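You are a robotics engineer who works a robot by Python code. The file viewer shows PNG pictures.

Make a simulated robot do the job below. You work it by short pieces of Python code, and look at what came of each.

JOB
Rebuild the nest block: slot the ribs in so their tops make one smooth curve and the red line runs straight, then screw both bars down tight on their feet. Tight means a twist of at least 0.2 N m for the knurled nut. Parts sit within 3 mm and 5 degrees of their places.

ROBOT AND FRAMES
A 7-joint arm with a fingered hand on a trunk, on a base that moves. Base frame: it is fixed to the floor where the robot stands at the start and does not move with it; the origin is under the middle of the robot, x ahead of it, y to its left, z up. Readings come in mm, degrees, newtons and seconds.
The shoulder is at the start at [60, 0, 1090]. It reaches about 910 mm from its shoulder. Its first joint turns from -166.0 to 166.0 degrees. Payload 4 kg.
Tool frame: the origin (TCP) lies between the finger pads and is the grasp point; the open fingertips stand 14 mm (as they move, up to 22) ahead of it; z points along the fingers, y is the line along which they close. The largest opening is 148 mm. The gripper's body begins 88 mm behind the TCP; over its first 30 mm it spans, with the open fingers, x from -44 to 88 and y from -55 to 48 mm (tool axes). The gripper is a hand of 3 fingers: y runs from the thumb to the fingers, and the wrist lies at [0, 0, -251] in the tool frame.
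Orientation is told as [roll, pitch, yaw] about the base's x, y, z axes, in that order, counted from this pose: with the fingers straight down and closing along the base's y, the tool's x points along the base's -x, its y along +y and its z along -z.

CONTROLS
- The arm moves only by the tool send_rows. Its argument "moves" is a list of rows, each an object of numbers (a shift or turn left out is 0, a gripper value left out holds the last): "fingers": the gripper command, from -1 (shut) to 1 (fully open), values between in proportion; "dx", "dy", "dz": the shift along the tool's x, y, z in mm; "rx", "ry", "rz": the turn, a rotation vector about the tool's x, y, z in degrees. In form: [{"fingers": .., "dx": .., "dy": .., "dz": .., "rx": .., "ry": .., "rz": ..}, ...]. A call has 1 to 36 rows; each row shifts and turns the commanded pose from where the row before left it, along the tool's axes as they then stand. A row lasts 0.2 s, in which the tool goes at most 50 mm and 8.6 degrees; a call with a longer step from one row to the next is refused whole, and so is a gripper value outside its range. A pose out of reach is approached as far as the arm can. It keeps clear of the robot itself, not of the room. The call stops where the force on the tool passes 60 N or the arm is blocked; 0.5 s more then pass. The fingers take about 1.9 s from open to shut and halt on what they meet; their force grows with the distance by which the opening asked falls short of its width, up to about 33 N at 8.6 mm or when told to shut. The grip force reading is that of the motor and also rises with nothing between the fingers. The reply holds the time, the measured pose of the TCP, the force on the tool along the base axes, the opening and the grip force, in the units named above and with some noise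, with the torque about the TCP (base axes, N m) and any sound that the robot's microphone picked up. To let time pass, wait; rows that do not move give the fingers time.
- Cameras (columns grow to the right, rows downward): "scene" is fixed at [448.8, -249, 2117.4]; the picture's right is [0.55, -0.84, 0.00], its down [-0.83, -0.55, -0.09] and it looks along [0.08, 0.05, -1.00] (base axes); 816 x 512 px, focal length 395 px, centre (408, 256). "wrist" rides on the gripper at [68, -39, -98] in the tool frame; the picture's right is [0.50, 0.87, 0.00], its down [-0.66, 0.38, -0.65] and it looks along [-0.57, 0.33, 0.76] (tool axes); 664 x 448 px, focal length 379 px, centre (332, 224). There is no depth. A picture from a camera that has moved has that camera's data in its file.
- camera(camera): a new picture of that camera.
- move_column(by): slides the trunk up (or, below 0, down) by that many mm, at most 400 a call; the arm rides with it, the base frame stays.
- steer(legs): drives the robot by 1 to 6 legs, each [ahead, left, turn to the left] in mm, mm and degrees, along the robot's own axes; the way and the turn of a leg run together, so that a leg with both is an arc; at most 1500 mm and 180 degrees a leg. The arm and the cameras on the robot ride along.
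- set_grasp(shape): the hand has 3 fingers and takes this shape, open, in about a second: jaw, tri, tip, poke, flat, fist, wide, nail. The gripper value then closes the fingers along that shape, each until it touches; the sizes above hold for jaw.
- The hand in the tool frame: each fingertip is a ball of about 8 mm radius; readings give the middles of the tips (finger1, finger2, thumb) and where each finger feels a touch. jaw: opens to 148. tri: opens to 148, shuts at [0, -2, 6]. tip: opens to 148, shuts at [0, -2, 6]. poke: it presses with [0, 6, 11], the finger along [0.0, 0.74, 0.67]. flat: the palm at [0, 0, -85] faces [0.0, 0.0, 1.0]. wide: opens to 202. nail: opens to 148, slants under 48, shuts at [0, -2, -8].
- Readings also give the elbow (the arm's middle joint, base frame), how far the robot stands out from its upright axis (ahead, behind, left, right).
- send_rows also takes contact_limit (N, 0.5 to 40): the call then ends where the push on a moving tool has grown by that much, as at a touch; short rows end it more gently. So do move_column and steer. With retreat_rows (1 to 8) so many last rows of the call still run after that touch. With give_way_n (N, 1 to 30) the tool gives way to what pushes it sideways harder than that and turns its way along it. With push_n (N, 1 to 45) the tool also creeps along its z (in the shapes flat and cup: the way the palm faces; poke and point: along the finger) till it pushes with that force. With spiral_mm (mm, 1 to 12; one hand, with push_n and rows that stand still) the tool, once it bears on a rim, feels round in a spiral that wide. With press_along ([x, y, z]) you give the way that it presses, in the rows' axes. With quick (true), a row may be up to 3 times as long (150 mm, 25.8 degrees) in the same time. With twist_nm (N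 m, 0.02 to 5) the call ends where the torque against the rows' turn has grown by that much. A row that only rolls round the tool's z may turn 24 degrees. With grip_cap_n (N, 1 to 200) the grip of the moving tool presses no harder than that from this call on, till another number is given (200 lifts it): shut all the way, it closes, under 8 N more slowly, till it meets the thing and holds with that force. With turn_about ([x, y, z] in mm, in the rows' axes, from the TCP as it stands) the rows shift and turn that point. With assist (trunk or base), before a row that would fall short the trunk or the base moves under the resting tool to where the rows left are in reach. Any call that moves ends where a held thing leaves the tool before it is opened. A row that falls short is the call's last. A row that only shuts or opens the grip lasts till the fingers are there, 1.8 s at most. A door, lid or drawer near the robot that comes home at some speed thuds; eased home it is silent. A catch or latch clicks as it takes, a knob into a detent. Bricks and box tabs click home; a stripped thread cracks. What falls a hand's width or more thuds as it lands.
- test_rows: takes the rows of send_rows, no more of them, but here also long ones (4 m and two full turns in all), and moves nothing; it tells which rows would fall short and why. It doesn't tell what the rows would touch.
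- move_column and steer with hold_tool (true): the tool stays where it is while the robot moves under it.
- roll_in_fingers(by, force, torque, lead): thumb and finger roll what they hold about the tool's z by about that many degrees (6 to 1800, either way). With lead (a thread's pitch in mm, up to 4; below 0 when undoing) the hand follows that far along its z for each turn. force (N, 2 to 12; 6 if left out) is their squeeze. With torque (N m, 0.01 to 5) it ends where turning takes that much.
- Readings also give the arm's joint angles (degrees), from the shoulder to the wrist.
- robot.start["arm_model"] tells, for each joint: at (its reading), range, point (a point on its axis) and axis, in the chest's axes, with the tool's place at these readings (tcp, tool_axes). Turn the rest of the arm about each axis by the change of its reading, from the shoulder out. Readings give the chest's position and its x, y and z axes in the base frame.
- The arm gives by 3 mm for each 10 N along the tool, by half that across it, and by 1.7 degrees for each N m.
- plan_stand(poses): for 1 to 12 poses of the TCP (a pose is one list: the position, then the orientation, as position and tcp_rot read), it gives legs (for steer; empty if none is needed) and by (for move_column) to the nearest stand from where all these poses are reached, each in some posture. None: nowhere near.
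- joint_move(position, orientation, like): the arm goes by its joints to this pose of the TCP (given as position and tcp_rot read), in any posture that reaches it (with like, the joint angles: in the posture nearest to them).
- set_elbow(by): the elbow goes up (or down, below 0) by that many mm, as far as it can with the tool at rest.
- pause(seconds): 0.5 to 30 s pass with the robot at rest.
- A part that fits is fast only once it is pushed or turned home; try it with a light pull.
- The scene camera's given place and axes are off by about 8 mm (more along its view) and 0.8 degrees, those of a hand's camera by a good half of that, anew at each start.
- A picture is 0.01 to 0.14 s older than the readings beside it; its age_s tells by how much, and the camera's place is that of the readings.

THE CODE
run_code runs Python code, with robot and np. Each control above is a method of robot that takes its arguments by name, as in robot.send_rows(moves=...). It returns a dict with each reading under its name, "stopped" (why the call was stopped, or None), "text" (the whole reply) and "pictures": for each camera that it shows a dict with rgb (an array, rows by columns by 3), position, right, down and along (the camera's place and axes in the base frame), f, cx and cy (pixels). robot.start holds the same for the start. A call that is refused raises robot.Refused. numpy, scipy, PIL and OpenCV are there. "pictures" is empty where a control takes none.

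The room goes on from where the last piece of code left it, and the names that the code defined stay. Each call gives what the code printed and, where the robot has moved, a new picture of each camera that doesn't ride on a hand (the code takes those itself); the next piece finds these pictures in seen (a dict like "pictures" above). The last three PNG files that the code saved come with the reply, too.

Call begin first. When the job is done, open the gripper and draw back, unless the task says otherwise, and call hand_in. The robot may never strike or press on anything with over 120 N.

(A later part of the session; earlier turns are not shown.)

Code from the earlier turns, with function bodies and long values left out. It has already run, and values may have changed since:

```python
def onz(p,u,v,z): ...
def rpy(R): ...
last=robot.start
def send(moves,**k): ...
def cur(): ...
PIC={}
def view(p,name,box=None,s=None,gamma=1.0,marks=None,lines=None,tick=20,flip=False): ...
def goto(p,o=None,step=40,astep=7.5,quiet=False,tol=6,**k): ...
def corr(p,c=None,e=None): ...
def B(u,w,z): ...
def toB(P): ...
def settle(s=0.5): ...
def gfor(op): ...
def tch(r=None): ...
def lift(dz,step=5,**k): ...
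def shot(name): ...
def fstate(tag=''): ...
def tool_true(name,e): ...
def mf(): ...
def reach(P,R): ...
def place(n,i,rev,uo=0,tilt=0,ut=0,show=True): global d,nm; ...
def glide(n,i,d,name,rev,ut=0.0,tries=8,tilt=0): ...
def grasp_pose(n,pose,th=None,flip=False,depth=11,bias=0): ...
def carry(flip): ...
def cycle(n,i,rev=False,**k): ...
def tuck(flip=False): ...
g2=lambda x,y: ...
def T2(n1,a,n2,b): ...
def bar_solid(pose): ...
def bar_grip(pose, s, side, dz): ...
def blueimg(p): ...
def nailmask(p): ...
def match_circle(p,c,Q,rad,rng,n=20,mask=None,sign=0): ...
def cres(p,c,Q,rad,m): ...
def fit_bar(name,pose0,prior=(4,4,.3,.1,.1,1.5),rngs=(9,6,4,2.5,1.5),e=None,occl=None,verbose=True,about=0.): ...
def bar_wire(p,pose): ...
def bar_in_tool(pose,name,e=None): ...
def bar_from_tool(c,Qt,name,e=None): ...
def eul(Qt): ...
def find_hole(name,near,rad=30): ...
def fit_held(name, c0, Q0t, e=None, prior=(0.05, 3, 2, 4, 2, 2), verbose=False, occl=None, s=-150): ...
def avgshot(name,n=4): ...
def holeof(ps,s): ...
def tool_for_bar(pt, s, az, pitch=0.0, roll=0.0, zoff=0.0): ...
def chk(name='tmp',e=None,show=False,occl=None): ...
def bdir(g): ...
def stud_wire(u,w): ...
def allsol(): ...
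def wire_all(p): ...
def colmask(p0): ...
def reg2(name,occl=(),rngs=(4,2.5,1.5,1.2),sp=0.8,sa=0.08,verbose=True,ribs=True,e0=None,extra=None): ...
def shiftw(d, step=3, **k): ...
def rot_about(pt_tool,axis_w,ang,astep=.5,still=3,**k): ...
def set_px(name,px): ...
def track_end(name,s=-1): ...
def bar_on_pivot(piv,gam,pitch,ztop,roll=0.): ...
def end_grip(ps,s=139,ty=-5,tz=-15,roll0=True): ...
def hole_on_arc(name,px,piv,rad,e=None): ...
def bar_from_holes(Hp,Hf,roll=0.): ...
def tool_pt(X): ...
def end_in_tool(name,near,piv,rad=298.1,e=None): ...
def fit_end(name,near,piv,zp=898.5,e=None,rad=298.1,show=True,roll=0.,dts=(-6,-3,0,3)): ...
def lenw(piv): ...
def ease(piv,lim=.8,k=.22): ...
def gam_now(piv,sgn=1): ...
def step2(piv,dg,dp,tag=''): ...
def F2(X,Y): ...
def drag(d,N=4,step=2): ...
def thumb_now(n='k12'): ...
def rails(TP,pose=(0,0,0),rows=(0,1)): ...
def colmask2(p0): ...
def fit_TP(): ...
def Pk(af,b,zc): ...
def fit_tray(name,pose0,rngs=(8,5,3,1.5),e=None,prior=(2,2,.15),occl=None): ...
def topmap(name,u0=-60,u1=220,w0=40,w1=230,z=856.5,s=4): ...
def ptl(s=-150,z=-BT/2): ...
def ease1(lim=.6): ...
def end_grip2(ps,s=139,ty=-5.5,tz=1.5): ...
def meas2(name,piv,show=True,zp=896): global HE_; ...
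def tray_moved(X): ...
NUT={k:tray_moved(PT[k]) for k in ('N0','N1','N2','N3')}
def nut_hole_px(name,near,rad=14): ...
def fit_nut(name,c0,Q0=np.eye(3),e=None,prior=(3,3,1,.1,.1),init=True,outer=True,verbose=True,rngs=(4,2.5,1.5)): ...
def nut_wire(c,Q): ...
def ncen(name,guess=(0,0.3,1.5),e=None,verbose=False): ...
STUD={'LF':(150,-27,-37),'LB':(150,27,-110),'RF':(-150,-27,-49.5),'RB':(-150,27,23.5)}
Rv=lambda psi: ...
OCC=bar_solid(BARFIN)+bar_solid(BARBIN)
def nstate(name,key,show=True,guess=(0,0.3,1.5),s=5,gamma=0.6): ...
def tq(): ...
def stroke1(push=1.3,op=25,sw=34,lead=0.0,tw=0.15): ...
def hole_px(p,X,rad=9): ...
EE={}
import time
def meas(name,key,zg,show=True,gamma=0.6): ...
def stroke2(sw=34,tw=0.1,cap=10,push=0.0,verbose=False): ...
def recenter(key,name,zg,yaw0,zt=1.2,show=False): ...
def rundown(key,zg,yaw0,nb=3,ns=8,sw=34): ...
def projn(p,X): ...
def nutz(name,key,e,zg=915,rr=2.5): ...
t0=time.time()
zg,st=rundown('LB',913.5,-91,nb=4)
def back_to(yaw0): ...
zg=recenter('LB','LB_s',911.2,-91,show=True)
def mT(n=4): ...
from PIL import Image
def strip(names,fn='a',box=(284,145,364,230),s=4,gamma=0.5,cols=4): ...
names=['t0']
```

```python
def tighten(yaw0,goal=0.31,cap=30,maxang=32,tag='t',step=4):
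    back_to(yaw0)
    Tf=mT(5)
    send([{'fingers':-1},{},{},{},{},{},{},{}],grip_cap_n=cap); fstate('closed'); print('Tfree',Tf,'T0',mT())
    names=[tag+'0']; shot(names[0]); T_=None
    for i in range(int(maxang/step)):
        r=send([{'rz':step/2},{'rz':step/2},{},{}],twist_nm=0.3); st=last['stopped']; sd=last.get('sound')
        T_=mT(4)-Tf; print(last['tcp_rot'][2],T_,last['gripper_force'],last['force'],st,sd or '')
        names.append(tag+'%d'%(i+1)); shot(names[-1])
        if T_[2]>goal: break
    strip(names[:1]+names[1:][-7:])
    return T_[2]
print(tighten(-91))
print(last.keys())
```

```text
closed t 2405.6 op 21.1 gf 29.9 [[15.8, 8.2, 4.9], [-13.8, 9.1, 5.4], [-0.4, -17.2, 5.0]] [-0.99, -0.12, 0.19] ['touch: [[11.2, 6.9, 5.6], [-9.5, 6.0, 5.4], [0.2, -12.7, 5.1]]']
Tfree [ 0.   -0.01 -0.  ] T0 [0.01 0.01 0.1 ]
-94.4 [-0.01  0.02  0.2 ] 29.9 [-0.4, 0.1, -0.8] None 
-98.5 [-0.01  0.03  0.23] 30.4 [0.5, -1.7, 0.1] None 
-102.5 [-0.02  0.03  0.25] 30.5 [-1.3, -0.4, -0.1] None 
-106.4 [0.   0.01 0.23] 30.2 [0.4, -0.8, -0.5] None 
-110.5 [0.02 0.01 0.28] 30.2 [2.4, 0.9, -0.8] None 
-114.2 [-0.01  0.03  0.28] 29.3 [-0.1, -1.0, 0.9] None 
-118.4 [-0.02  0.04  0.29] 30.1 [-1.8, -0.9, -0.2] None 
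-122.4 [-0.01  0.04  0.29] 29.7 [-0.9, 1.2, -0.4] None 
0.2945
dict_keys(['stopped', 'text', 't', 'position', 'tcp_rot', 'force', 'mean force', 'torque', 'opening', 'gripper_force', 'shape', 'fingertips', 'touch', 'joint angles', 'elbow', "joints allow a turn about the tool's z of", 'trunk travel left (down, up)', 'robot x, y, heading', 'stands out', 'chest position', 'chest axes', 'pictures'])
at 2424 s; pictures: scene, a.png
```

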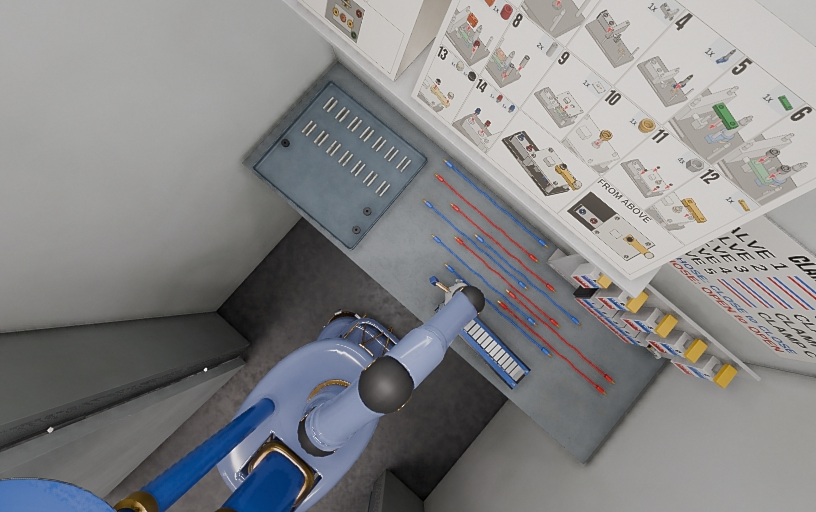

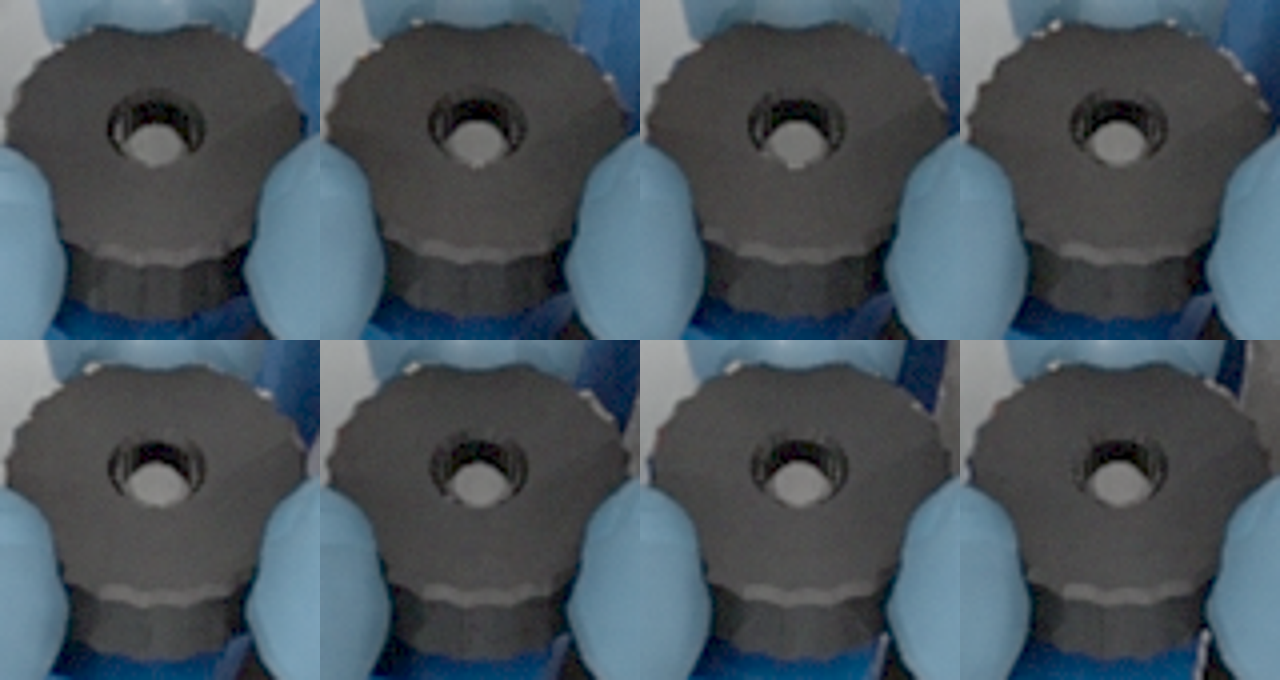

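```python
def leave(key):
    u,w,psi=STUD[key]
    send([{'fingers':gfor(36)},{},{},{},{}]); fstate('open')
    assert not tch()
    dy=(last['tcp_rot'][2]-psi+180)%360-180
    send([{'rz':dy/2}]*2+[{},{}])
    send([{'dz':-5}]*4+[{'dz':-10}]*2,contact_limit=5); print(last['stopped'])
    assert not last['stopped']
    send([{'dz':-20}]*4+[{}])
leave('LB')
shot('lbdone'); e,m=reg2('lbdone',occl=OCC,rngs=(7,4,2.5,1.5,1.2))
view(PIC['lbdone'],'a',box=(0,0,664,448),s=2,flip=True)
print(cur()[0],NUT)
```

```text
open t 2426.2 op 37.1 gf 0.0 [[21.1, 13.1, 6.4], [-21.6, 13.3, 5.8], [-0.3, -25.7, 6.0]] [-0.27, -0.12, -0.52] []
None
reg 114 363 med 0.17 [ 0.28  0.2   1.5  -0.06  0.    0.01] sd [0.37 0.25 0.31 0.06 0.07 0.07]
[ 506.  -381.8 1031.8] {'N0': array([590.19,  -3.64, 873.06]), 'N1': array([522.62,  -7.22, 873.45]), 'N2': array([519.26,  81.53, 872.79]), 'N3': array([634.  , 339.74, 872.79])}
at 2430 s; pictures: scene, a.png
```

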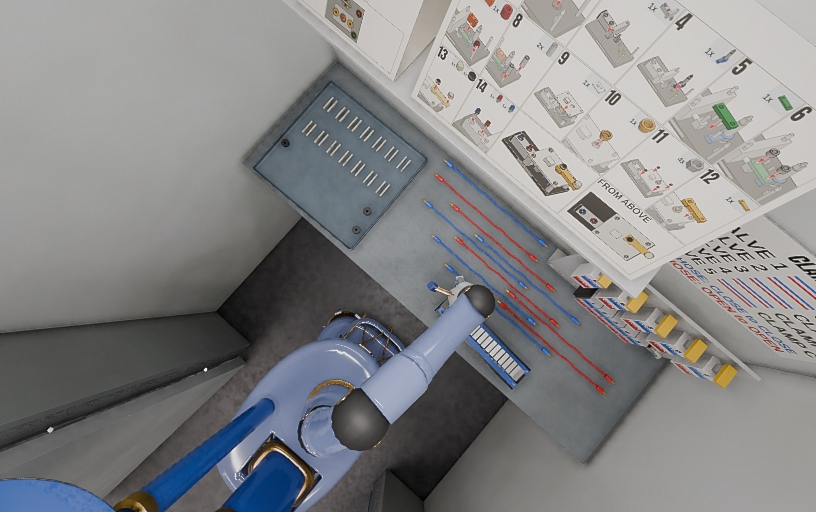

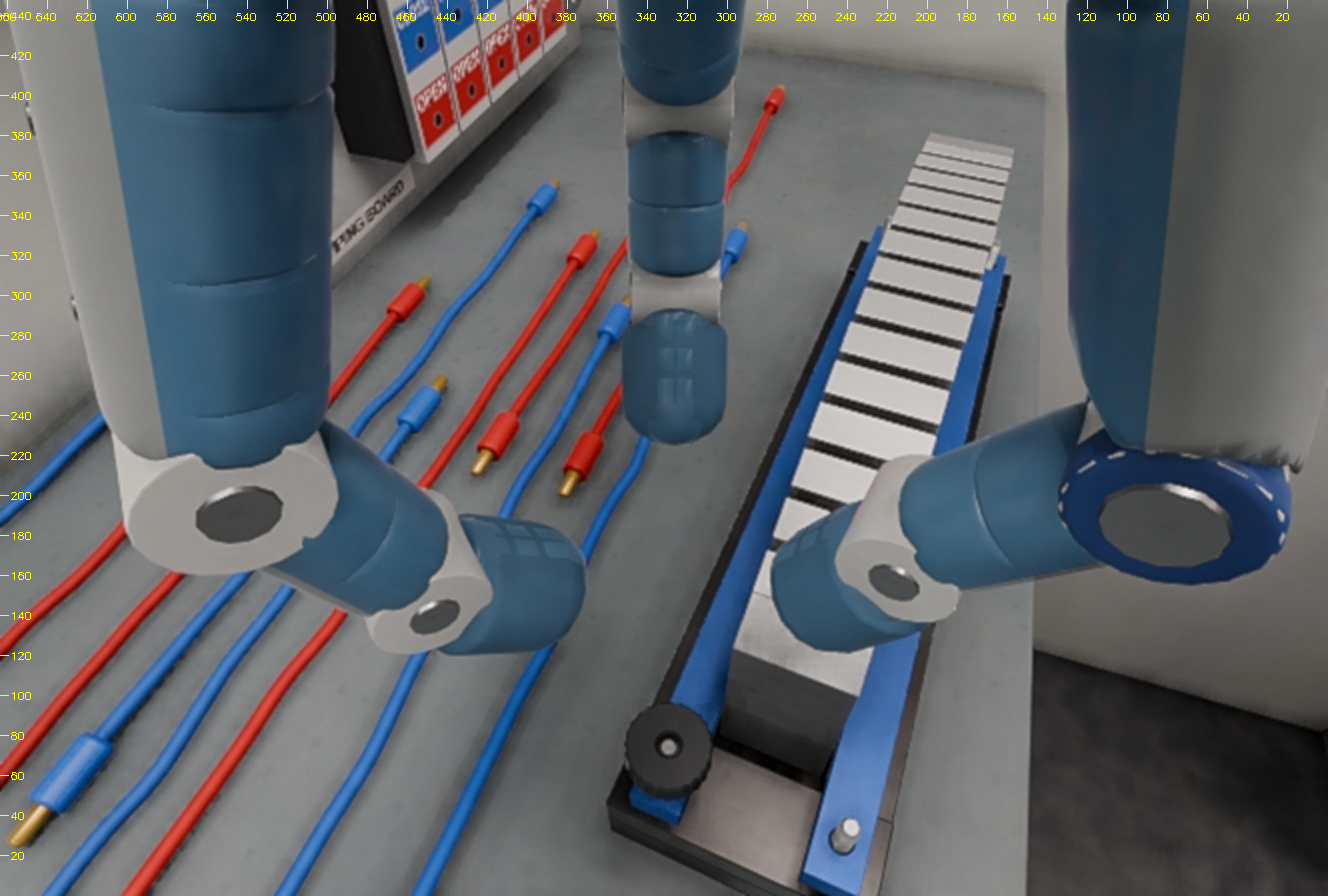

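```python
Rn=Rv(-67.8)
print(reach(NUT['N1'],Rn),reach(NUT['N0'],Rn))
send([{'fingers':gfor(40)},{}],grip_cap_n=200)
goto(np.array([*NUT['N1'][:2],1030]),Rn)
goto(np.array([*NUT['N1'][:2],915]),Rn,step=25); settle(0.6)
def nut_on_tray(name,guess,show=True,ztop=872.4):
    shot(name); p=corr(PIC[name],None,np.zeros(6))
    X=np.array([guess[0],guess[1],ztop])
    q,s=hole_px(p,X,rad=14)
    c=onz(p,q[0],q[1],ztop)
    Pt,Rt=tool_true(name,np.zeros(6))
    ct=Rt.T@(c-Pt)
    print(name,'nut',c,'tool',ct,'score %.2f'%s,'TCP',Pt)
    if show: view(p,'a',box=(int(q[0])-110,max(0,int(q[1])-100),int(q[0])+110,max(0,int(q[1])-100)+200),s=4,flip=True,gamma=0.6,lines=nut_wire(c,np.eye(3)))
    return c,ct
c,ct=nut_on_tray('n1a',NUT['N1'])
```

```text
522.079132889181 583.8761187290932
t 2433.5 pos [524.8, -9.4, 1031.8] rot [0.1, 0.0, -68.0] F [-0.5, -0.5, -0.4] T [0.02, 0.0, 0.02] open 40.7 gf 0.1 stop None
t 2434.9 pos [522.6, -6.9, 914.2] rot [-0.1, 0.0, -67.7] F [-1.0, -0.2, 0.4] T [0.0, 0.02, -0.01] open 40.7 gf 0.1 stop None
n1a nut [522.34  -8.17 872.4 ] tool [-1.52 -0.49 41.28] score 0.82 TCP [522.22  -6.52 913.68]
at 2435 s; pictures: scene, a.png
```

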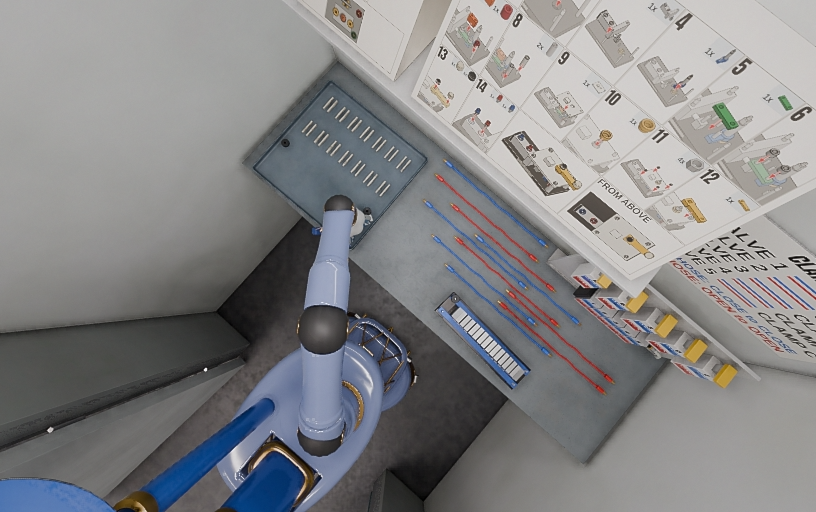

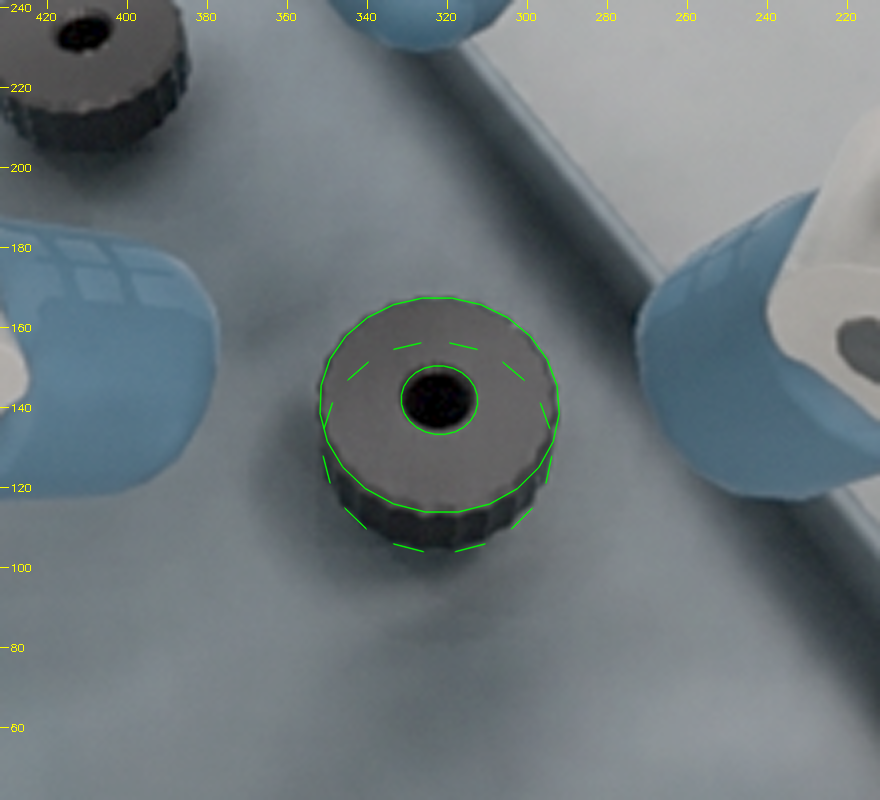

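```python
def down_to_nut(tag,c,ct):
    n=4; d=ct-np.array([0,0.3,14])
    send([{'dx':d[0]/n,'dy':d[1]/n,'dz':d[2]/n}]*n+[{},{},{}])
    c,ct=nut_on_tray(tag+'b',c,show=False)
    d=ct-np.array([0,0.3,1.0]); n=5
    send([{'dx':d[0],'dy':d[1]}]+[{'dz':d[2]/n}]*n+[{},{},{}],contact_limit=2.5); print(last['stopped'],mf(),tch())
    c,ct=nut_on_tray(tag+'c',c)
    print(ncen(tag+'c',ct))
    return c,ct
c,ct=down_to_nut('n1',c,ct)
```

```text
n1b nut [522.7   -8.26 872.4 ] tool [-0.46  2.41 16.67] score 0.79 TCP [520.31  -8.72 889.07]
None [-0.23 -0.18 -0.39] []
n1c nut [522.37  -7.33 872.4 ] tool [ 1.16 -1.32 -1.37] score 0.75 TCP [524.04  -7.91 871.03]
(array([519.51,  -6.66, 876.37]), array([ 2.87, -3.71, -5.34]))
at 2439 s; pictures: scene, a.png
```

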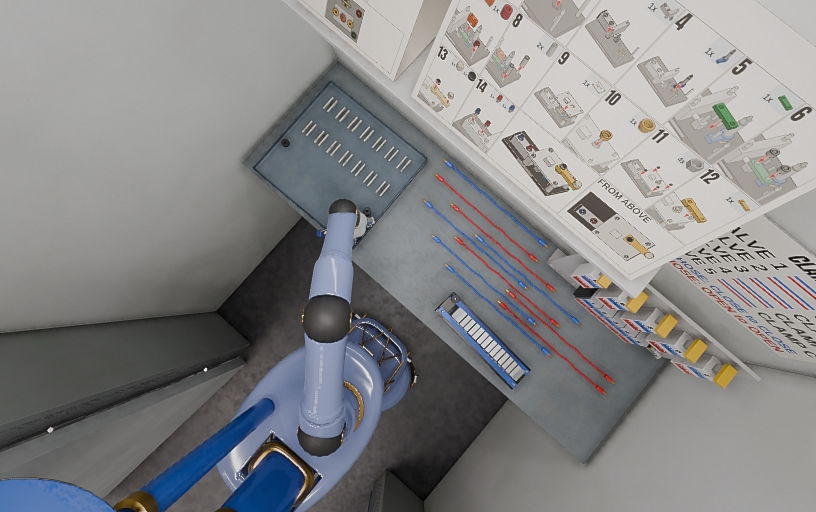

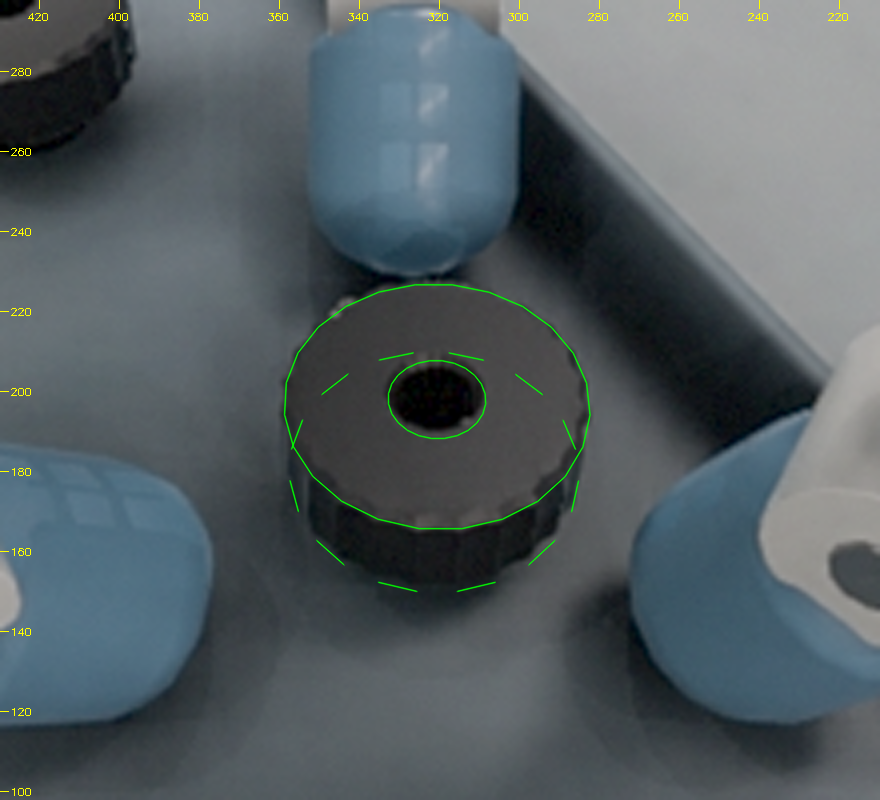

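```python
d=ct-np.array([0,0.3,0.8])
send([{'dx':d[0]*0.85,'dy':d[1]*0.85,'dz':d[2]*0.85},{},{},{}])
c,ct=nut_on_tray('n1d',c,show=False)
def close_nut(tag):
    send([{'fingers':gfor(31)},{}]); fstate('31')
    send([{'fingers':-1},{},{},{}],grip_cap_n=6); fstate('shut')
    assert tch() and 19<last['opening']<26
    lift(20,5); fstate('up20')
    shot(tag); p=corr(PIC[tag],None,np.zeros(6)); Pt,Rt=tool_true(tag,np.zeros(6))
    q,s=hole_px(p,Pt+Rt@np.array([0,0.3,1]),rad=9); print('hole px',q,s)
    strip(['n2c',tag],cols=2,s=6)
if np.linalg.norm((ct-np.array([0,0.3,0.8])))<1.6: close_nut('n1e')
```

```text
n1d nut [522.69  -6.9  872.4 ] tool [-0.94  0.74  1.84] score 0.76 TCP [521.66  -6.31 874.24]
31 t 2440.9 op 28.9 gf 3.6 [[15.6, 9.2, 4.4], [-14.6, 7.7, 4.1], [0.1, -20.0, 4.5]] [0.24, -0.18, 0.03] ['touch: [[9.9, 7.2, 3.7], [-10.3, 5.2, 4.7], [-0.5, -13.5, 3.7]]']
shut t 2441.9 op 26.9 gf 6.4 [[16.4, 9.8, 5.3], [-14.7, 9.3, 4.3], [0.1, -19.1, 5.0]] [-0.07, -0.15, 0.72] ['touch: [[10.9, 7.4, 5.1], [-10.6, 5.8, 5.3], [0.1, -13.8, 4.5]]']
Traceback (most recent call last):
  File "code209", line 12, in <module>
    if np.linalg.norm((ct-np.array([0,0.3,0.8])))<1.6: close_nut('n1e')
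                                                       ~~~~~~~~~^^^^^^^
  File "code209", line 7, in close_nut
    assert tch() and 19<last['opening']<26
           ^^^^^^^^^^^^^^^^^^^^^^^^^^^^^^^
AssertionError
at 2442 s; pictures: scene
```

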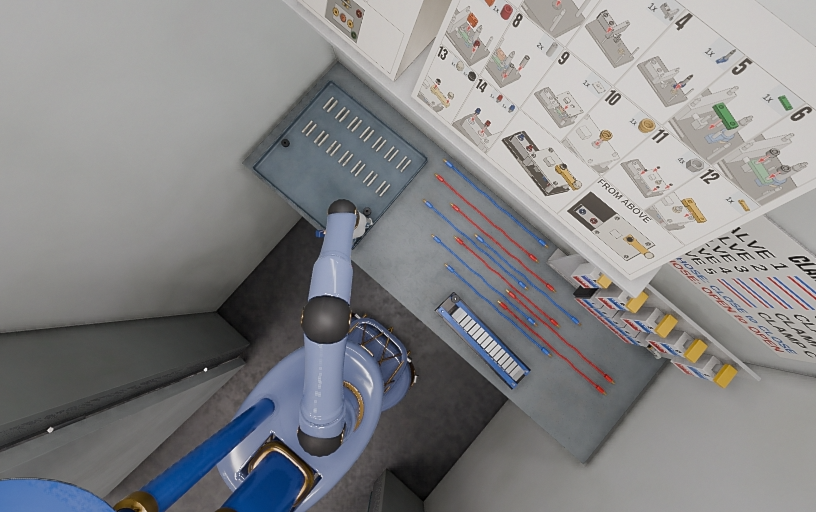

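```python
settle(0.6); fstate()
shot('n1e'); strip(['n2b','n1e'],cols=2,s=7,box=(274,135,374,245))
```

```text
t 2442.5 op 26.9 gf 5.8 [[16.4, 9.8, 5.3], [-14.7, 9.3, 4.3], [0.1, -19.1, 5.0]] [-0.45, -0.08, 0.75] ['touch: [[10.7, 7.2, 5.0], [-9.8, 5.9, 4.7], [-0.1, -13.4, 4.7]]']
at 2443 s; pictures: scene, a.png
```

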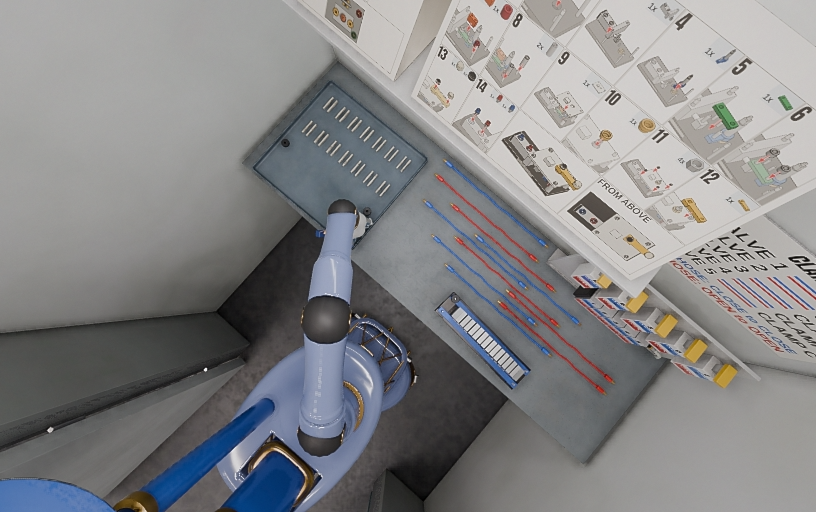

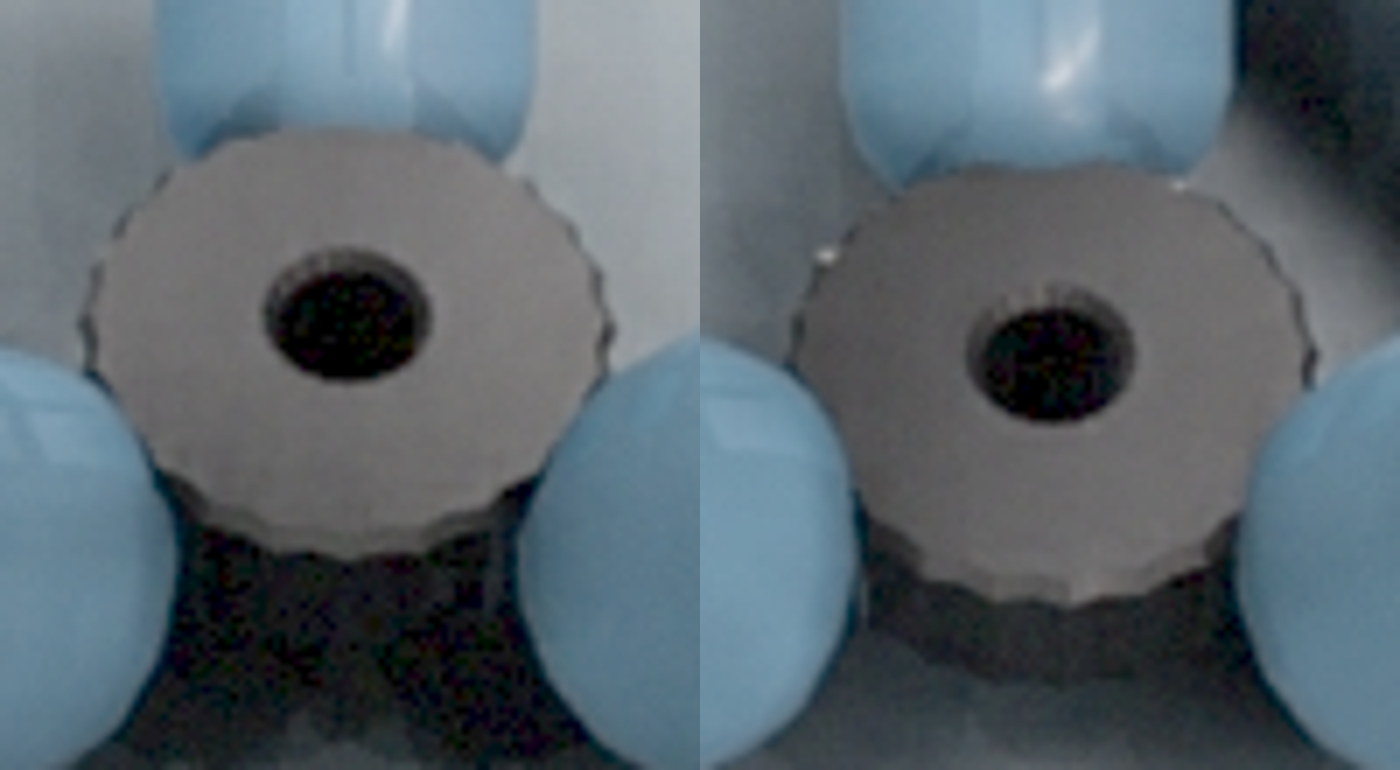

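```python
send([{'fingers':gfor(40)},{},{},{}]); fstate('open')
send([{'dz':1.8},{},{},{}])
c,ct=nut_on_tray('n1f',c,show=False)
send([{'fingers':gfor(32)},{}],grip_cap_n=6); fstate('32')
send([{'fingers':-1},{},{},{}],grip_cap_n=6); fstate('shut')
shot('n1g'); strip(['n2b','n1g'],cols=2,s=7,box=(274,135,374,245))
```

```text
open t 2444.3 op 39.2 gf 0.0 [[24.2, 13.4, 6.2], [-24.0, 14.0, 6.1], [0.0, -28.0, 6.0]] [0.04, -0.18, 0.53] []
n1f nut [520.76  -6.55 872.4 ] tool [ 1.3  -0.82 -0.73] score 0.75 TCP [522.01  -7.45 871.67]
32 t 2446.3 op 31.2 gf 0.0 [[19.2, 11.3, 4.5], [-19.6, 11.1, 4.9], [0.3, -23.0, 5.9]] [0.03, 0.01, -0.17] []
shut t 2447.8 op 23.3 gf 5.6 [[16.4, 8.7, 4.7], [-15.6, 9.2, 4.5], [-0.5, -19.3, 4.6]] [-0.12, -0.27, -0.11] ['touch: [[11.1, 5.7, 5.6], [-10.8, 6.2, 4.4], [-0.5, -12.6, 5.0]]']
at 2448 s; pictures: scene, a.png
```

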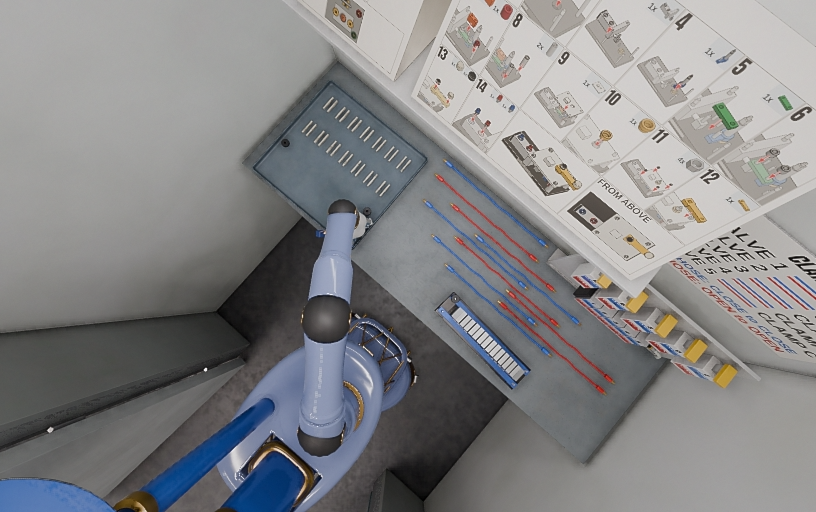

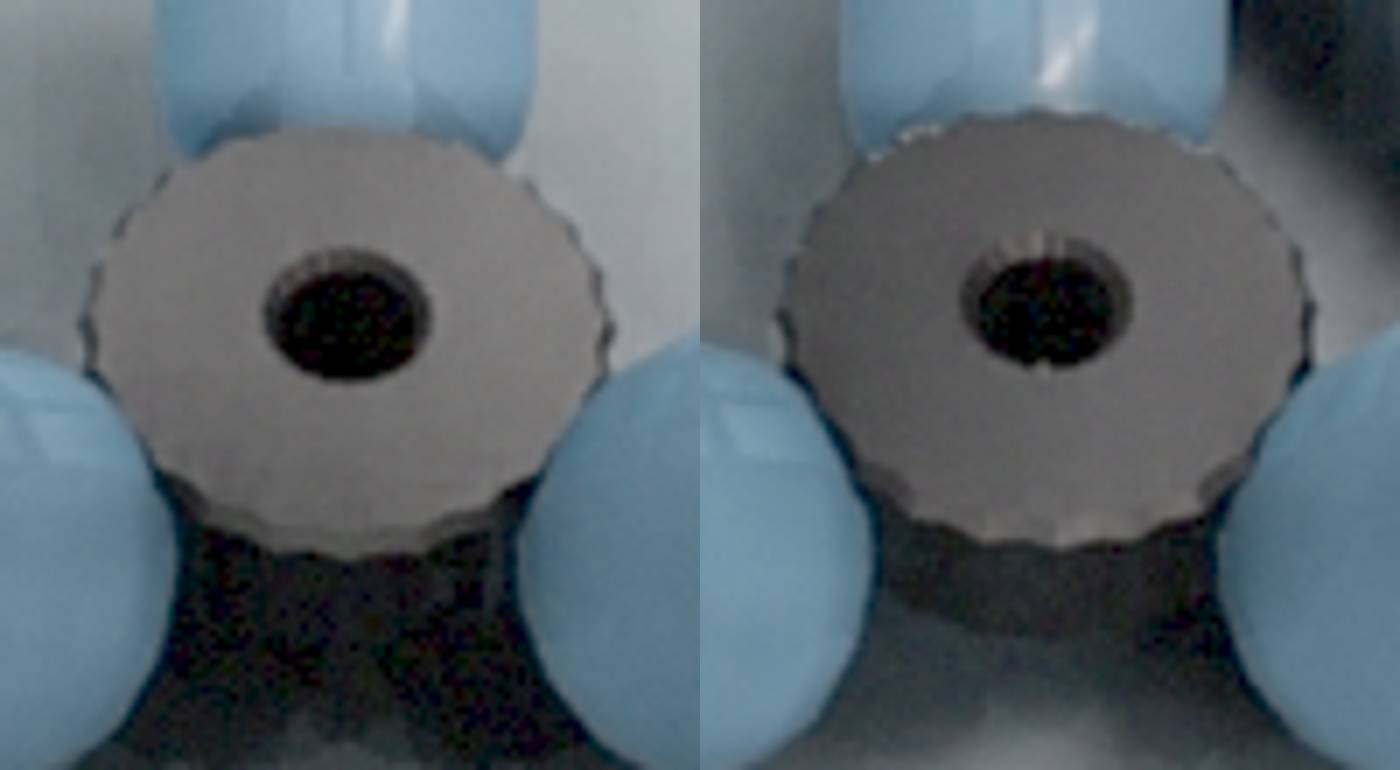

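```python
lift(20,5); fstate('up20')
P,R=cur(); goto(np.array([P[0],P[1],1030]),R,step=25)
goto(B(150,-27,1030),Rv(-37))
goto(B(150,-27,970),Rv(-37),step=20); settle(0.6); fstate()
shot('lf0')
e,m=reg2('lf0',occl=OCC,rngs=(7,4,2.5,1.5,1.2))
b=toB(tool_true('lf0',e)[0]); print(e,b)
pc=corr(PIC['lf0'],None,e)
view(pc,'a',box=(0,0,664,448),s=2,flip=True,lines=wire_all(pc)+stud_wire(150,27)+stud_wire(150,-27))
```

```text
up20 t 2448.9 op 23.3 gf 5.9 [[16.4, 8.7, 4.7], [-15.6, 9.2, 4.5], [-0.5, -19.3, 4.6]] None ['touch: [[11.2, 6.3, 5.3], [-11.5, 6.1, 5.2], [-0.5, -13.8, 5.2]]']
t 2450.6 pos [522.9, -9.2, 1032.0] rot [0.0, 0.0, -67.6] F [0.8, -1.1, -0.2] T [0.01, 0.02, -0.02] open 23.1 gf 6.1 stop None
t 2453.0 pos [453.0, -370.5, 1026.3] rot [0.2, 0.3, -37.2] F [0.0, -0.7, -0.7] T [0.01, 0.02, -0.01] open 22.4 gf 5.7 stop None
t 2454.0 pos [453.5, -370.5, 971.5] rot [-0.2, -0.2, -37.0] F [0.4, -0.3, -0.3] T [0.01, 0.0, -0.02] open 22.4 gf 5.9 stop None
 t 2454.6 op 22.5 gf 5.7 [[16.4, 8.7, 4.7], [-15.7, 7.9, 5.3], [-0.5, -19.1, 5.4]] [-0.15, -0.23, 0.16] ['touch: [[11.6, 5.8, 5.2], [-11.0, 6.2, 5.5], [-0.6, -12.7, 5.2]]']
reg 93 114 med 0.14 [-0.54 -0.06 -0.43 -0.02  0.03  0.04] sd [0.3  0.29 0.54 0.07 0.08 0.07]
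[-0.54 -0.06 -0.43 -0.02  0.03  0.04] [150.31 -27.46 970.53]
at 2455 s; pictures: scene, a.png
```

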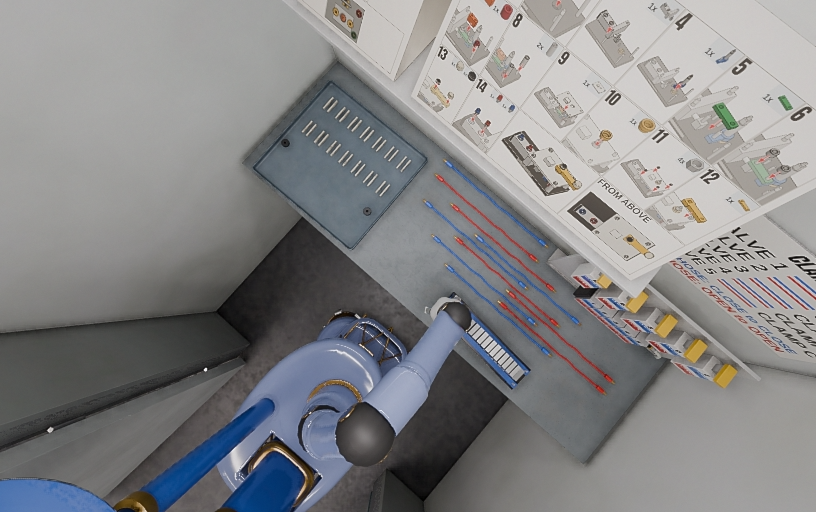

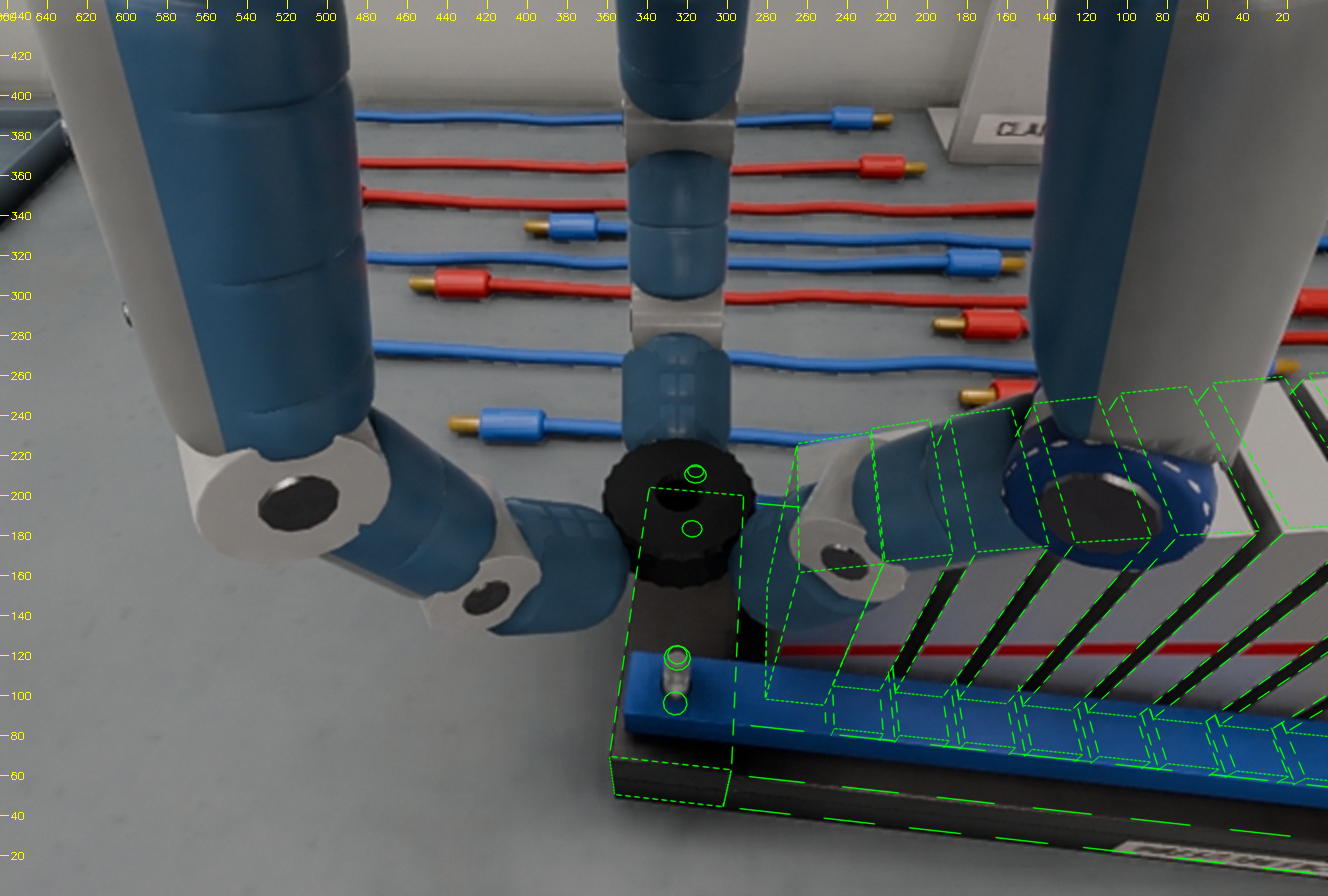

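```python
def held_state(name,key,show=True):
    u,w,psi=STUD[key]
    shot(name)
    e,m=reg2(name,occl=OCC,rngs=(5,3,2,1.5,1.2),verbose=True); EE[name]=e
    Pt,Rt=tool_true(name,e); pc=corr(PIC[name],None,e)
    q,s=hole_px(pc,Pt+Rt@np.array([0,0.3,0.8]),rad=9)
    print(name,'TCP',toB(Pt),'rpy',rpy(Rt),'hole px',q,'%.2f'%s)
    if show: view(pc,'a',box=(222,90,422,290),s=4,flip=True,gamma=0.6,lines=stud_wire(u,w))
    return toB(Pt),Rt
P,R=cur()
goto(P+(B(150,-27,934)-B(*b)),Rv(-37),step=10); settle(0.6)
b,Rt=held_state('lf1','LF'); fstate()
```

```text
t 2455.8 pos [452.8, -370.9, 934.4] rot [-0.1, -0.2, -37.0] F [0.2, 0.6, -0.5] T [0.01, -0.01, -0.03] open 22.9 gf 6.0 stop None
reg 89 21 med 0.16 [ 0.58 -0.25  0.03 -0.01 -0.01  0.02] sd [0.27 0.28 0.46 0.08 0.08 0.07]
lf1 TCP [149.93 -27.31 935.2 ] rpy [ -0.    -0.22 -37.09] hole px [324.11 199.57] 0.76
 t 2456.4 op 23.2 gf 6.2 [[16.4, 8.1, 5.5], [-15.2, 8.7, 5.0], [-0.5, -19.1, 5.4]] [0.26, 0.1, -0.45] ['touch: [[10.3, 5.6, 5.0], [-10.7, 6.2, 4.7], [0.1, -13.1, 4.8]]']
at 2456 s; pictures: scene, a.png
```

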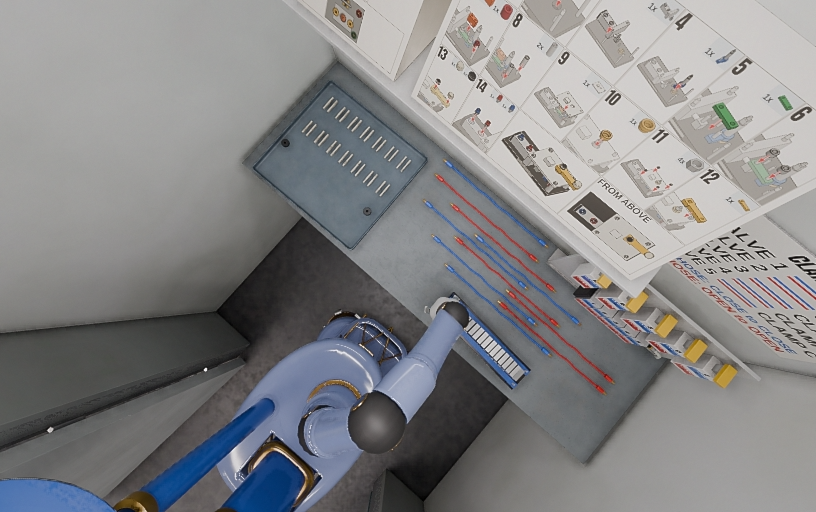

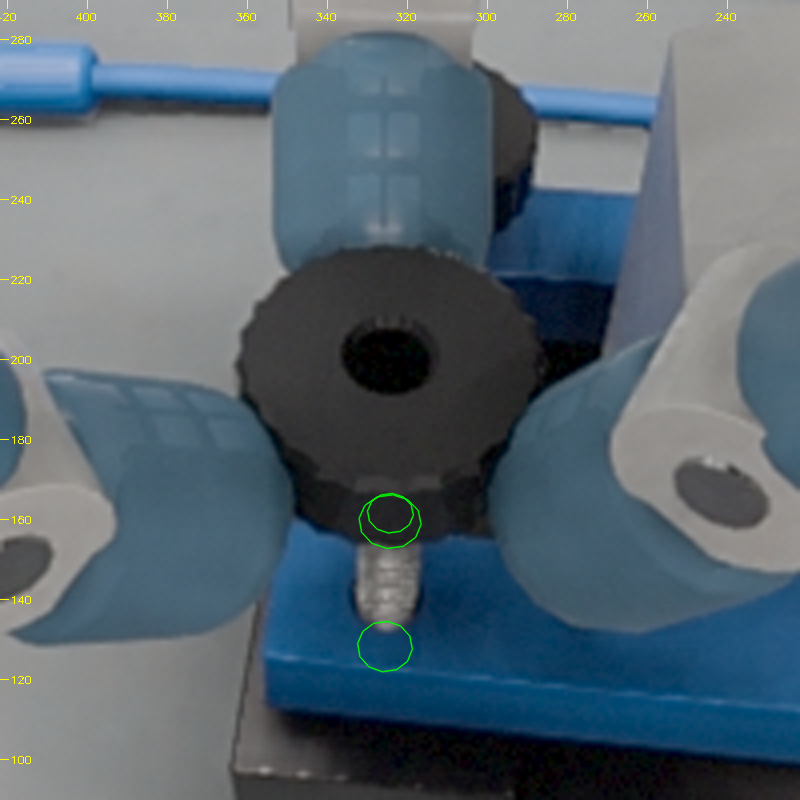

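```python
def lower_on(key,name,z0):
    n=int((z0-927)/2)
    if n>0: send([{'dz':2}]*n+[{},{}],contact_limit=3)
    for i in range(16):
        send([{'dz':1},{},{},{}],contact_limit=3); f=mf()
        print(i,last['position'],f,last['stopped'],last['opening'])
        if last['stopped'] or f is None or f[2]>1.5 or np.hypot(f[0],f[1])>3.5 or last['position'][2]<913.5: break
    return held_state(name,key)
b,Rt=lower_on('LF','lf2',b[2]); fstate()
```

```text
0 [454.0, -371.2, 927.8] [ 0.17 -0.05 -0.05] None 22.8
1 [453.4, -371.3, 924.3] [-0.09  0.18 -0.31] None 22.4
2 [454.1, -370.7, 924.3] [ 0.39 -0.3   0.72] None 22.4
3 [453.8, -371.1, 923.4] [-0.29 -0.85  0.24] None 21.9
4 [454.2, -370.4, 922.8] [-0.21 -0.55  0.91] None 23.2
5 [452.7, -371.0, 921.0] [-0.01  0.2  -0.3 ] None 23.2
6 [453.5, -371.2, 920.3] [-0.14  0.13 -0.54] None 23.2
7 [454.1, -370.3, 919.6] [-0.37  0.07  0.11] None 23.2
8 [453.0, -371.3, 919.3] [-0.07 -0.42 -0.57] None 23.2
9 [454.4, -371.2, 916.8] [-0.23  0.12 -0.4 ] None 23.2
10 [454.0, -371.0, 915.8] [-0.62 -0.62 -0.32] None 23.2
11 [454.4, -370.8, 915.6] [-2.03 -1.52  0.3 ] None 23.3
12 [453.3, -371.8, 913.6] [-0.3  -2.54 -0.19] None 23.3
13 [453.1, -371.7, 913.2] [ 0.28 -2.4   1.95] None 23.8
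reg 142 23 med 0.21 [ 1.17 -0.32  0.33 -0.01 -0.01 -0.04] sd [0.22 0.2  0.21 0.07 0.07 0.06]
lf2 TCP [150.24 -27.2  914.81] rpy [ -0.05  -0.34 -37.21] hole px [323.1 202. ] 0.75
 t 2472.0 op 23.8 gf 5.9 [[15.7, 9.1, 5.0], [-15.8, 9.5, 5.1], [-0.4, -18.6, 6.1]] [0.28, -2.4, 1.95] ['touch: [[9.5, 5.7, 5.5], [-11.8, 5.9, 5.1], [-0.3, -12.9, 5.9]]']
at 2472 s; pictures: scene, a.png
```

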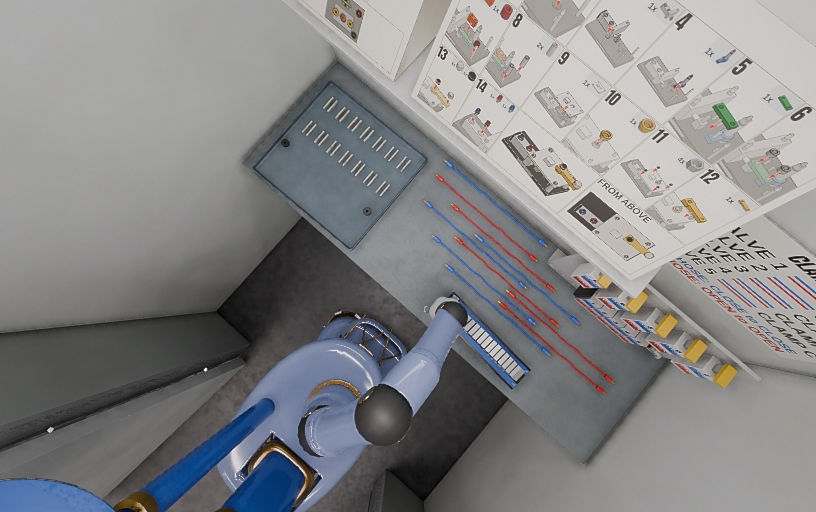

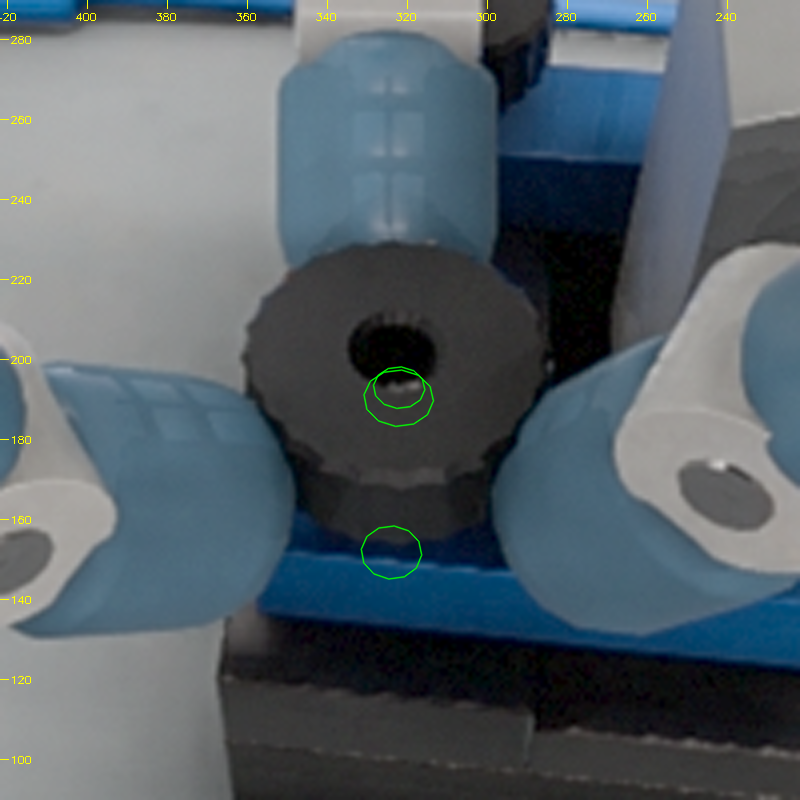

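```python
shiftw(np.array([0,-0.5,0]),step=1)
r=send([{'rz':4.25}]*4+[{},{},{}],push_n=3,twist_nm=0.15)
print(last['stopped'],last['tcp_rot'],tq()); fstate()
shot('lf3'); view(PIC['lf3'],'b',box=(130,90,530,400),s=3,flip=True,gamma=0.7)
send([{'fingers':gfor(35)},{},{},{}],grip_cap_n=10); fstate('open')
send([{'dz':-3.0},{},{}]); fstate()
r=send([{'rz':-4}]*7+[{},{},{}],contact_limit=2.5)
print(last['stopped'],last['tcp_rot']); fstate()
r=meas('lf4','LF',916,show=False)
view(PIC['lf4'],'a',box=(130,90,530,400),s=3,flip=True,gamma=0.7)
```

```text
None [0.1, 0.0, -54.0] [0.04, 0.01, 0.05]
 t 2474.5 op 23.1 gf 6.1 [[16.4, 8.7, 6.4], [-15.8, 9.5, 5.1], [0.4, -18.5, 5.3]] [-0.29, -0.83, 3.5] ['touch: [[11.2, 6.3, 5.5], [-11.6, 5.6, 4.7], [0.2, -13.4, 5.2]]']
open t 2476.3 op 35.4 gf 0.0 [[22.5, 13.7, 5.9], [-22.5, 13.3, 5.9], [-0.1, -25.1, 5.8]] [-0.01, -0.13, 0.88] []
 t 2477.0 op 35.4 gf 0.1 [[22.5, 13.7, 5.9], [-22.5, 13.3, 5.9], [-0.1, -25.1, 5.8]] [-0.13, 0.12, -0.22] []
None [-0.1, -0.1, -26.0]
 t 2479.2 op 35.4 gf 0.0 [[22.5, 13.7, 5.9], [-22.5, 13.3, 5.9], [-0.1, -25.1, 5.8]] [-0.19, 0.04, -0.1] []
lf4 TCP [149.29 -27.8  917.18] rpy [ -0.03  -0.08 -26.  ] nut top 914.70 res 0.75 score 0.35 e [-0.28  0.66  1.2 ]
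at 2479 s; pictures: scene, b.png, a.png
```

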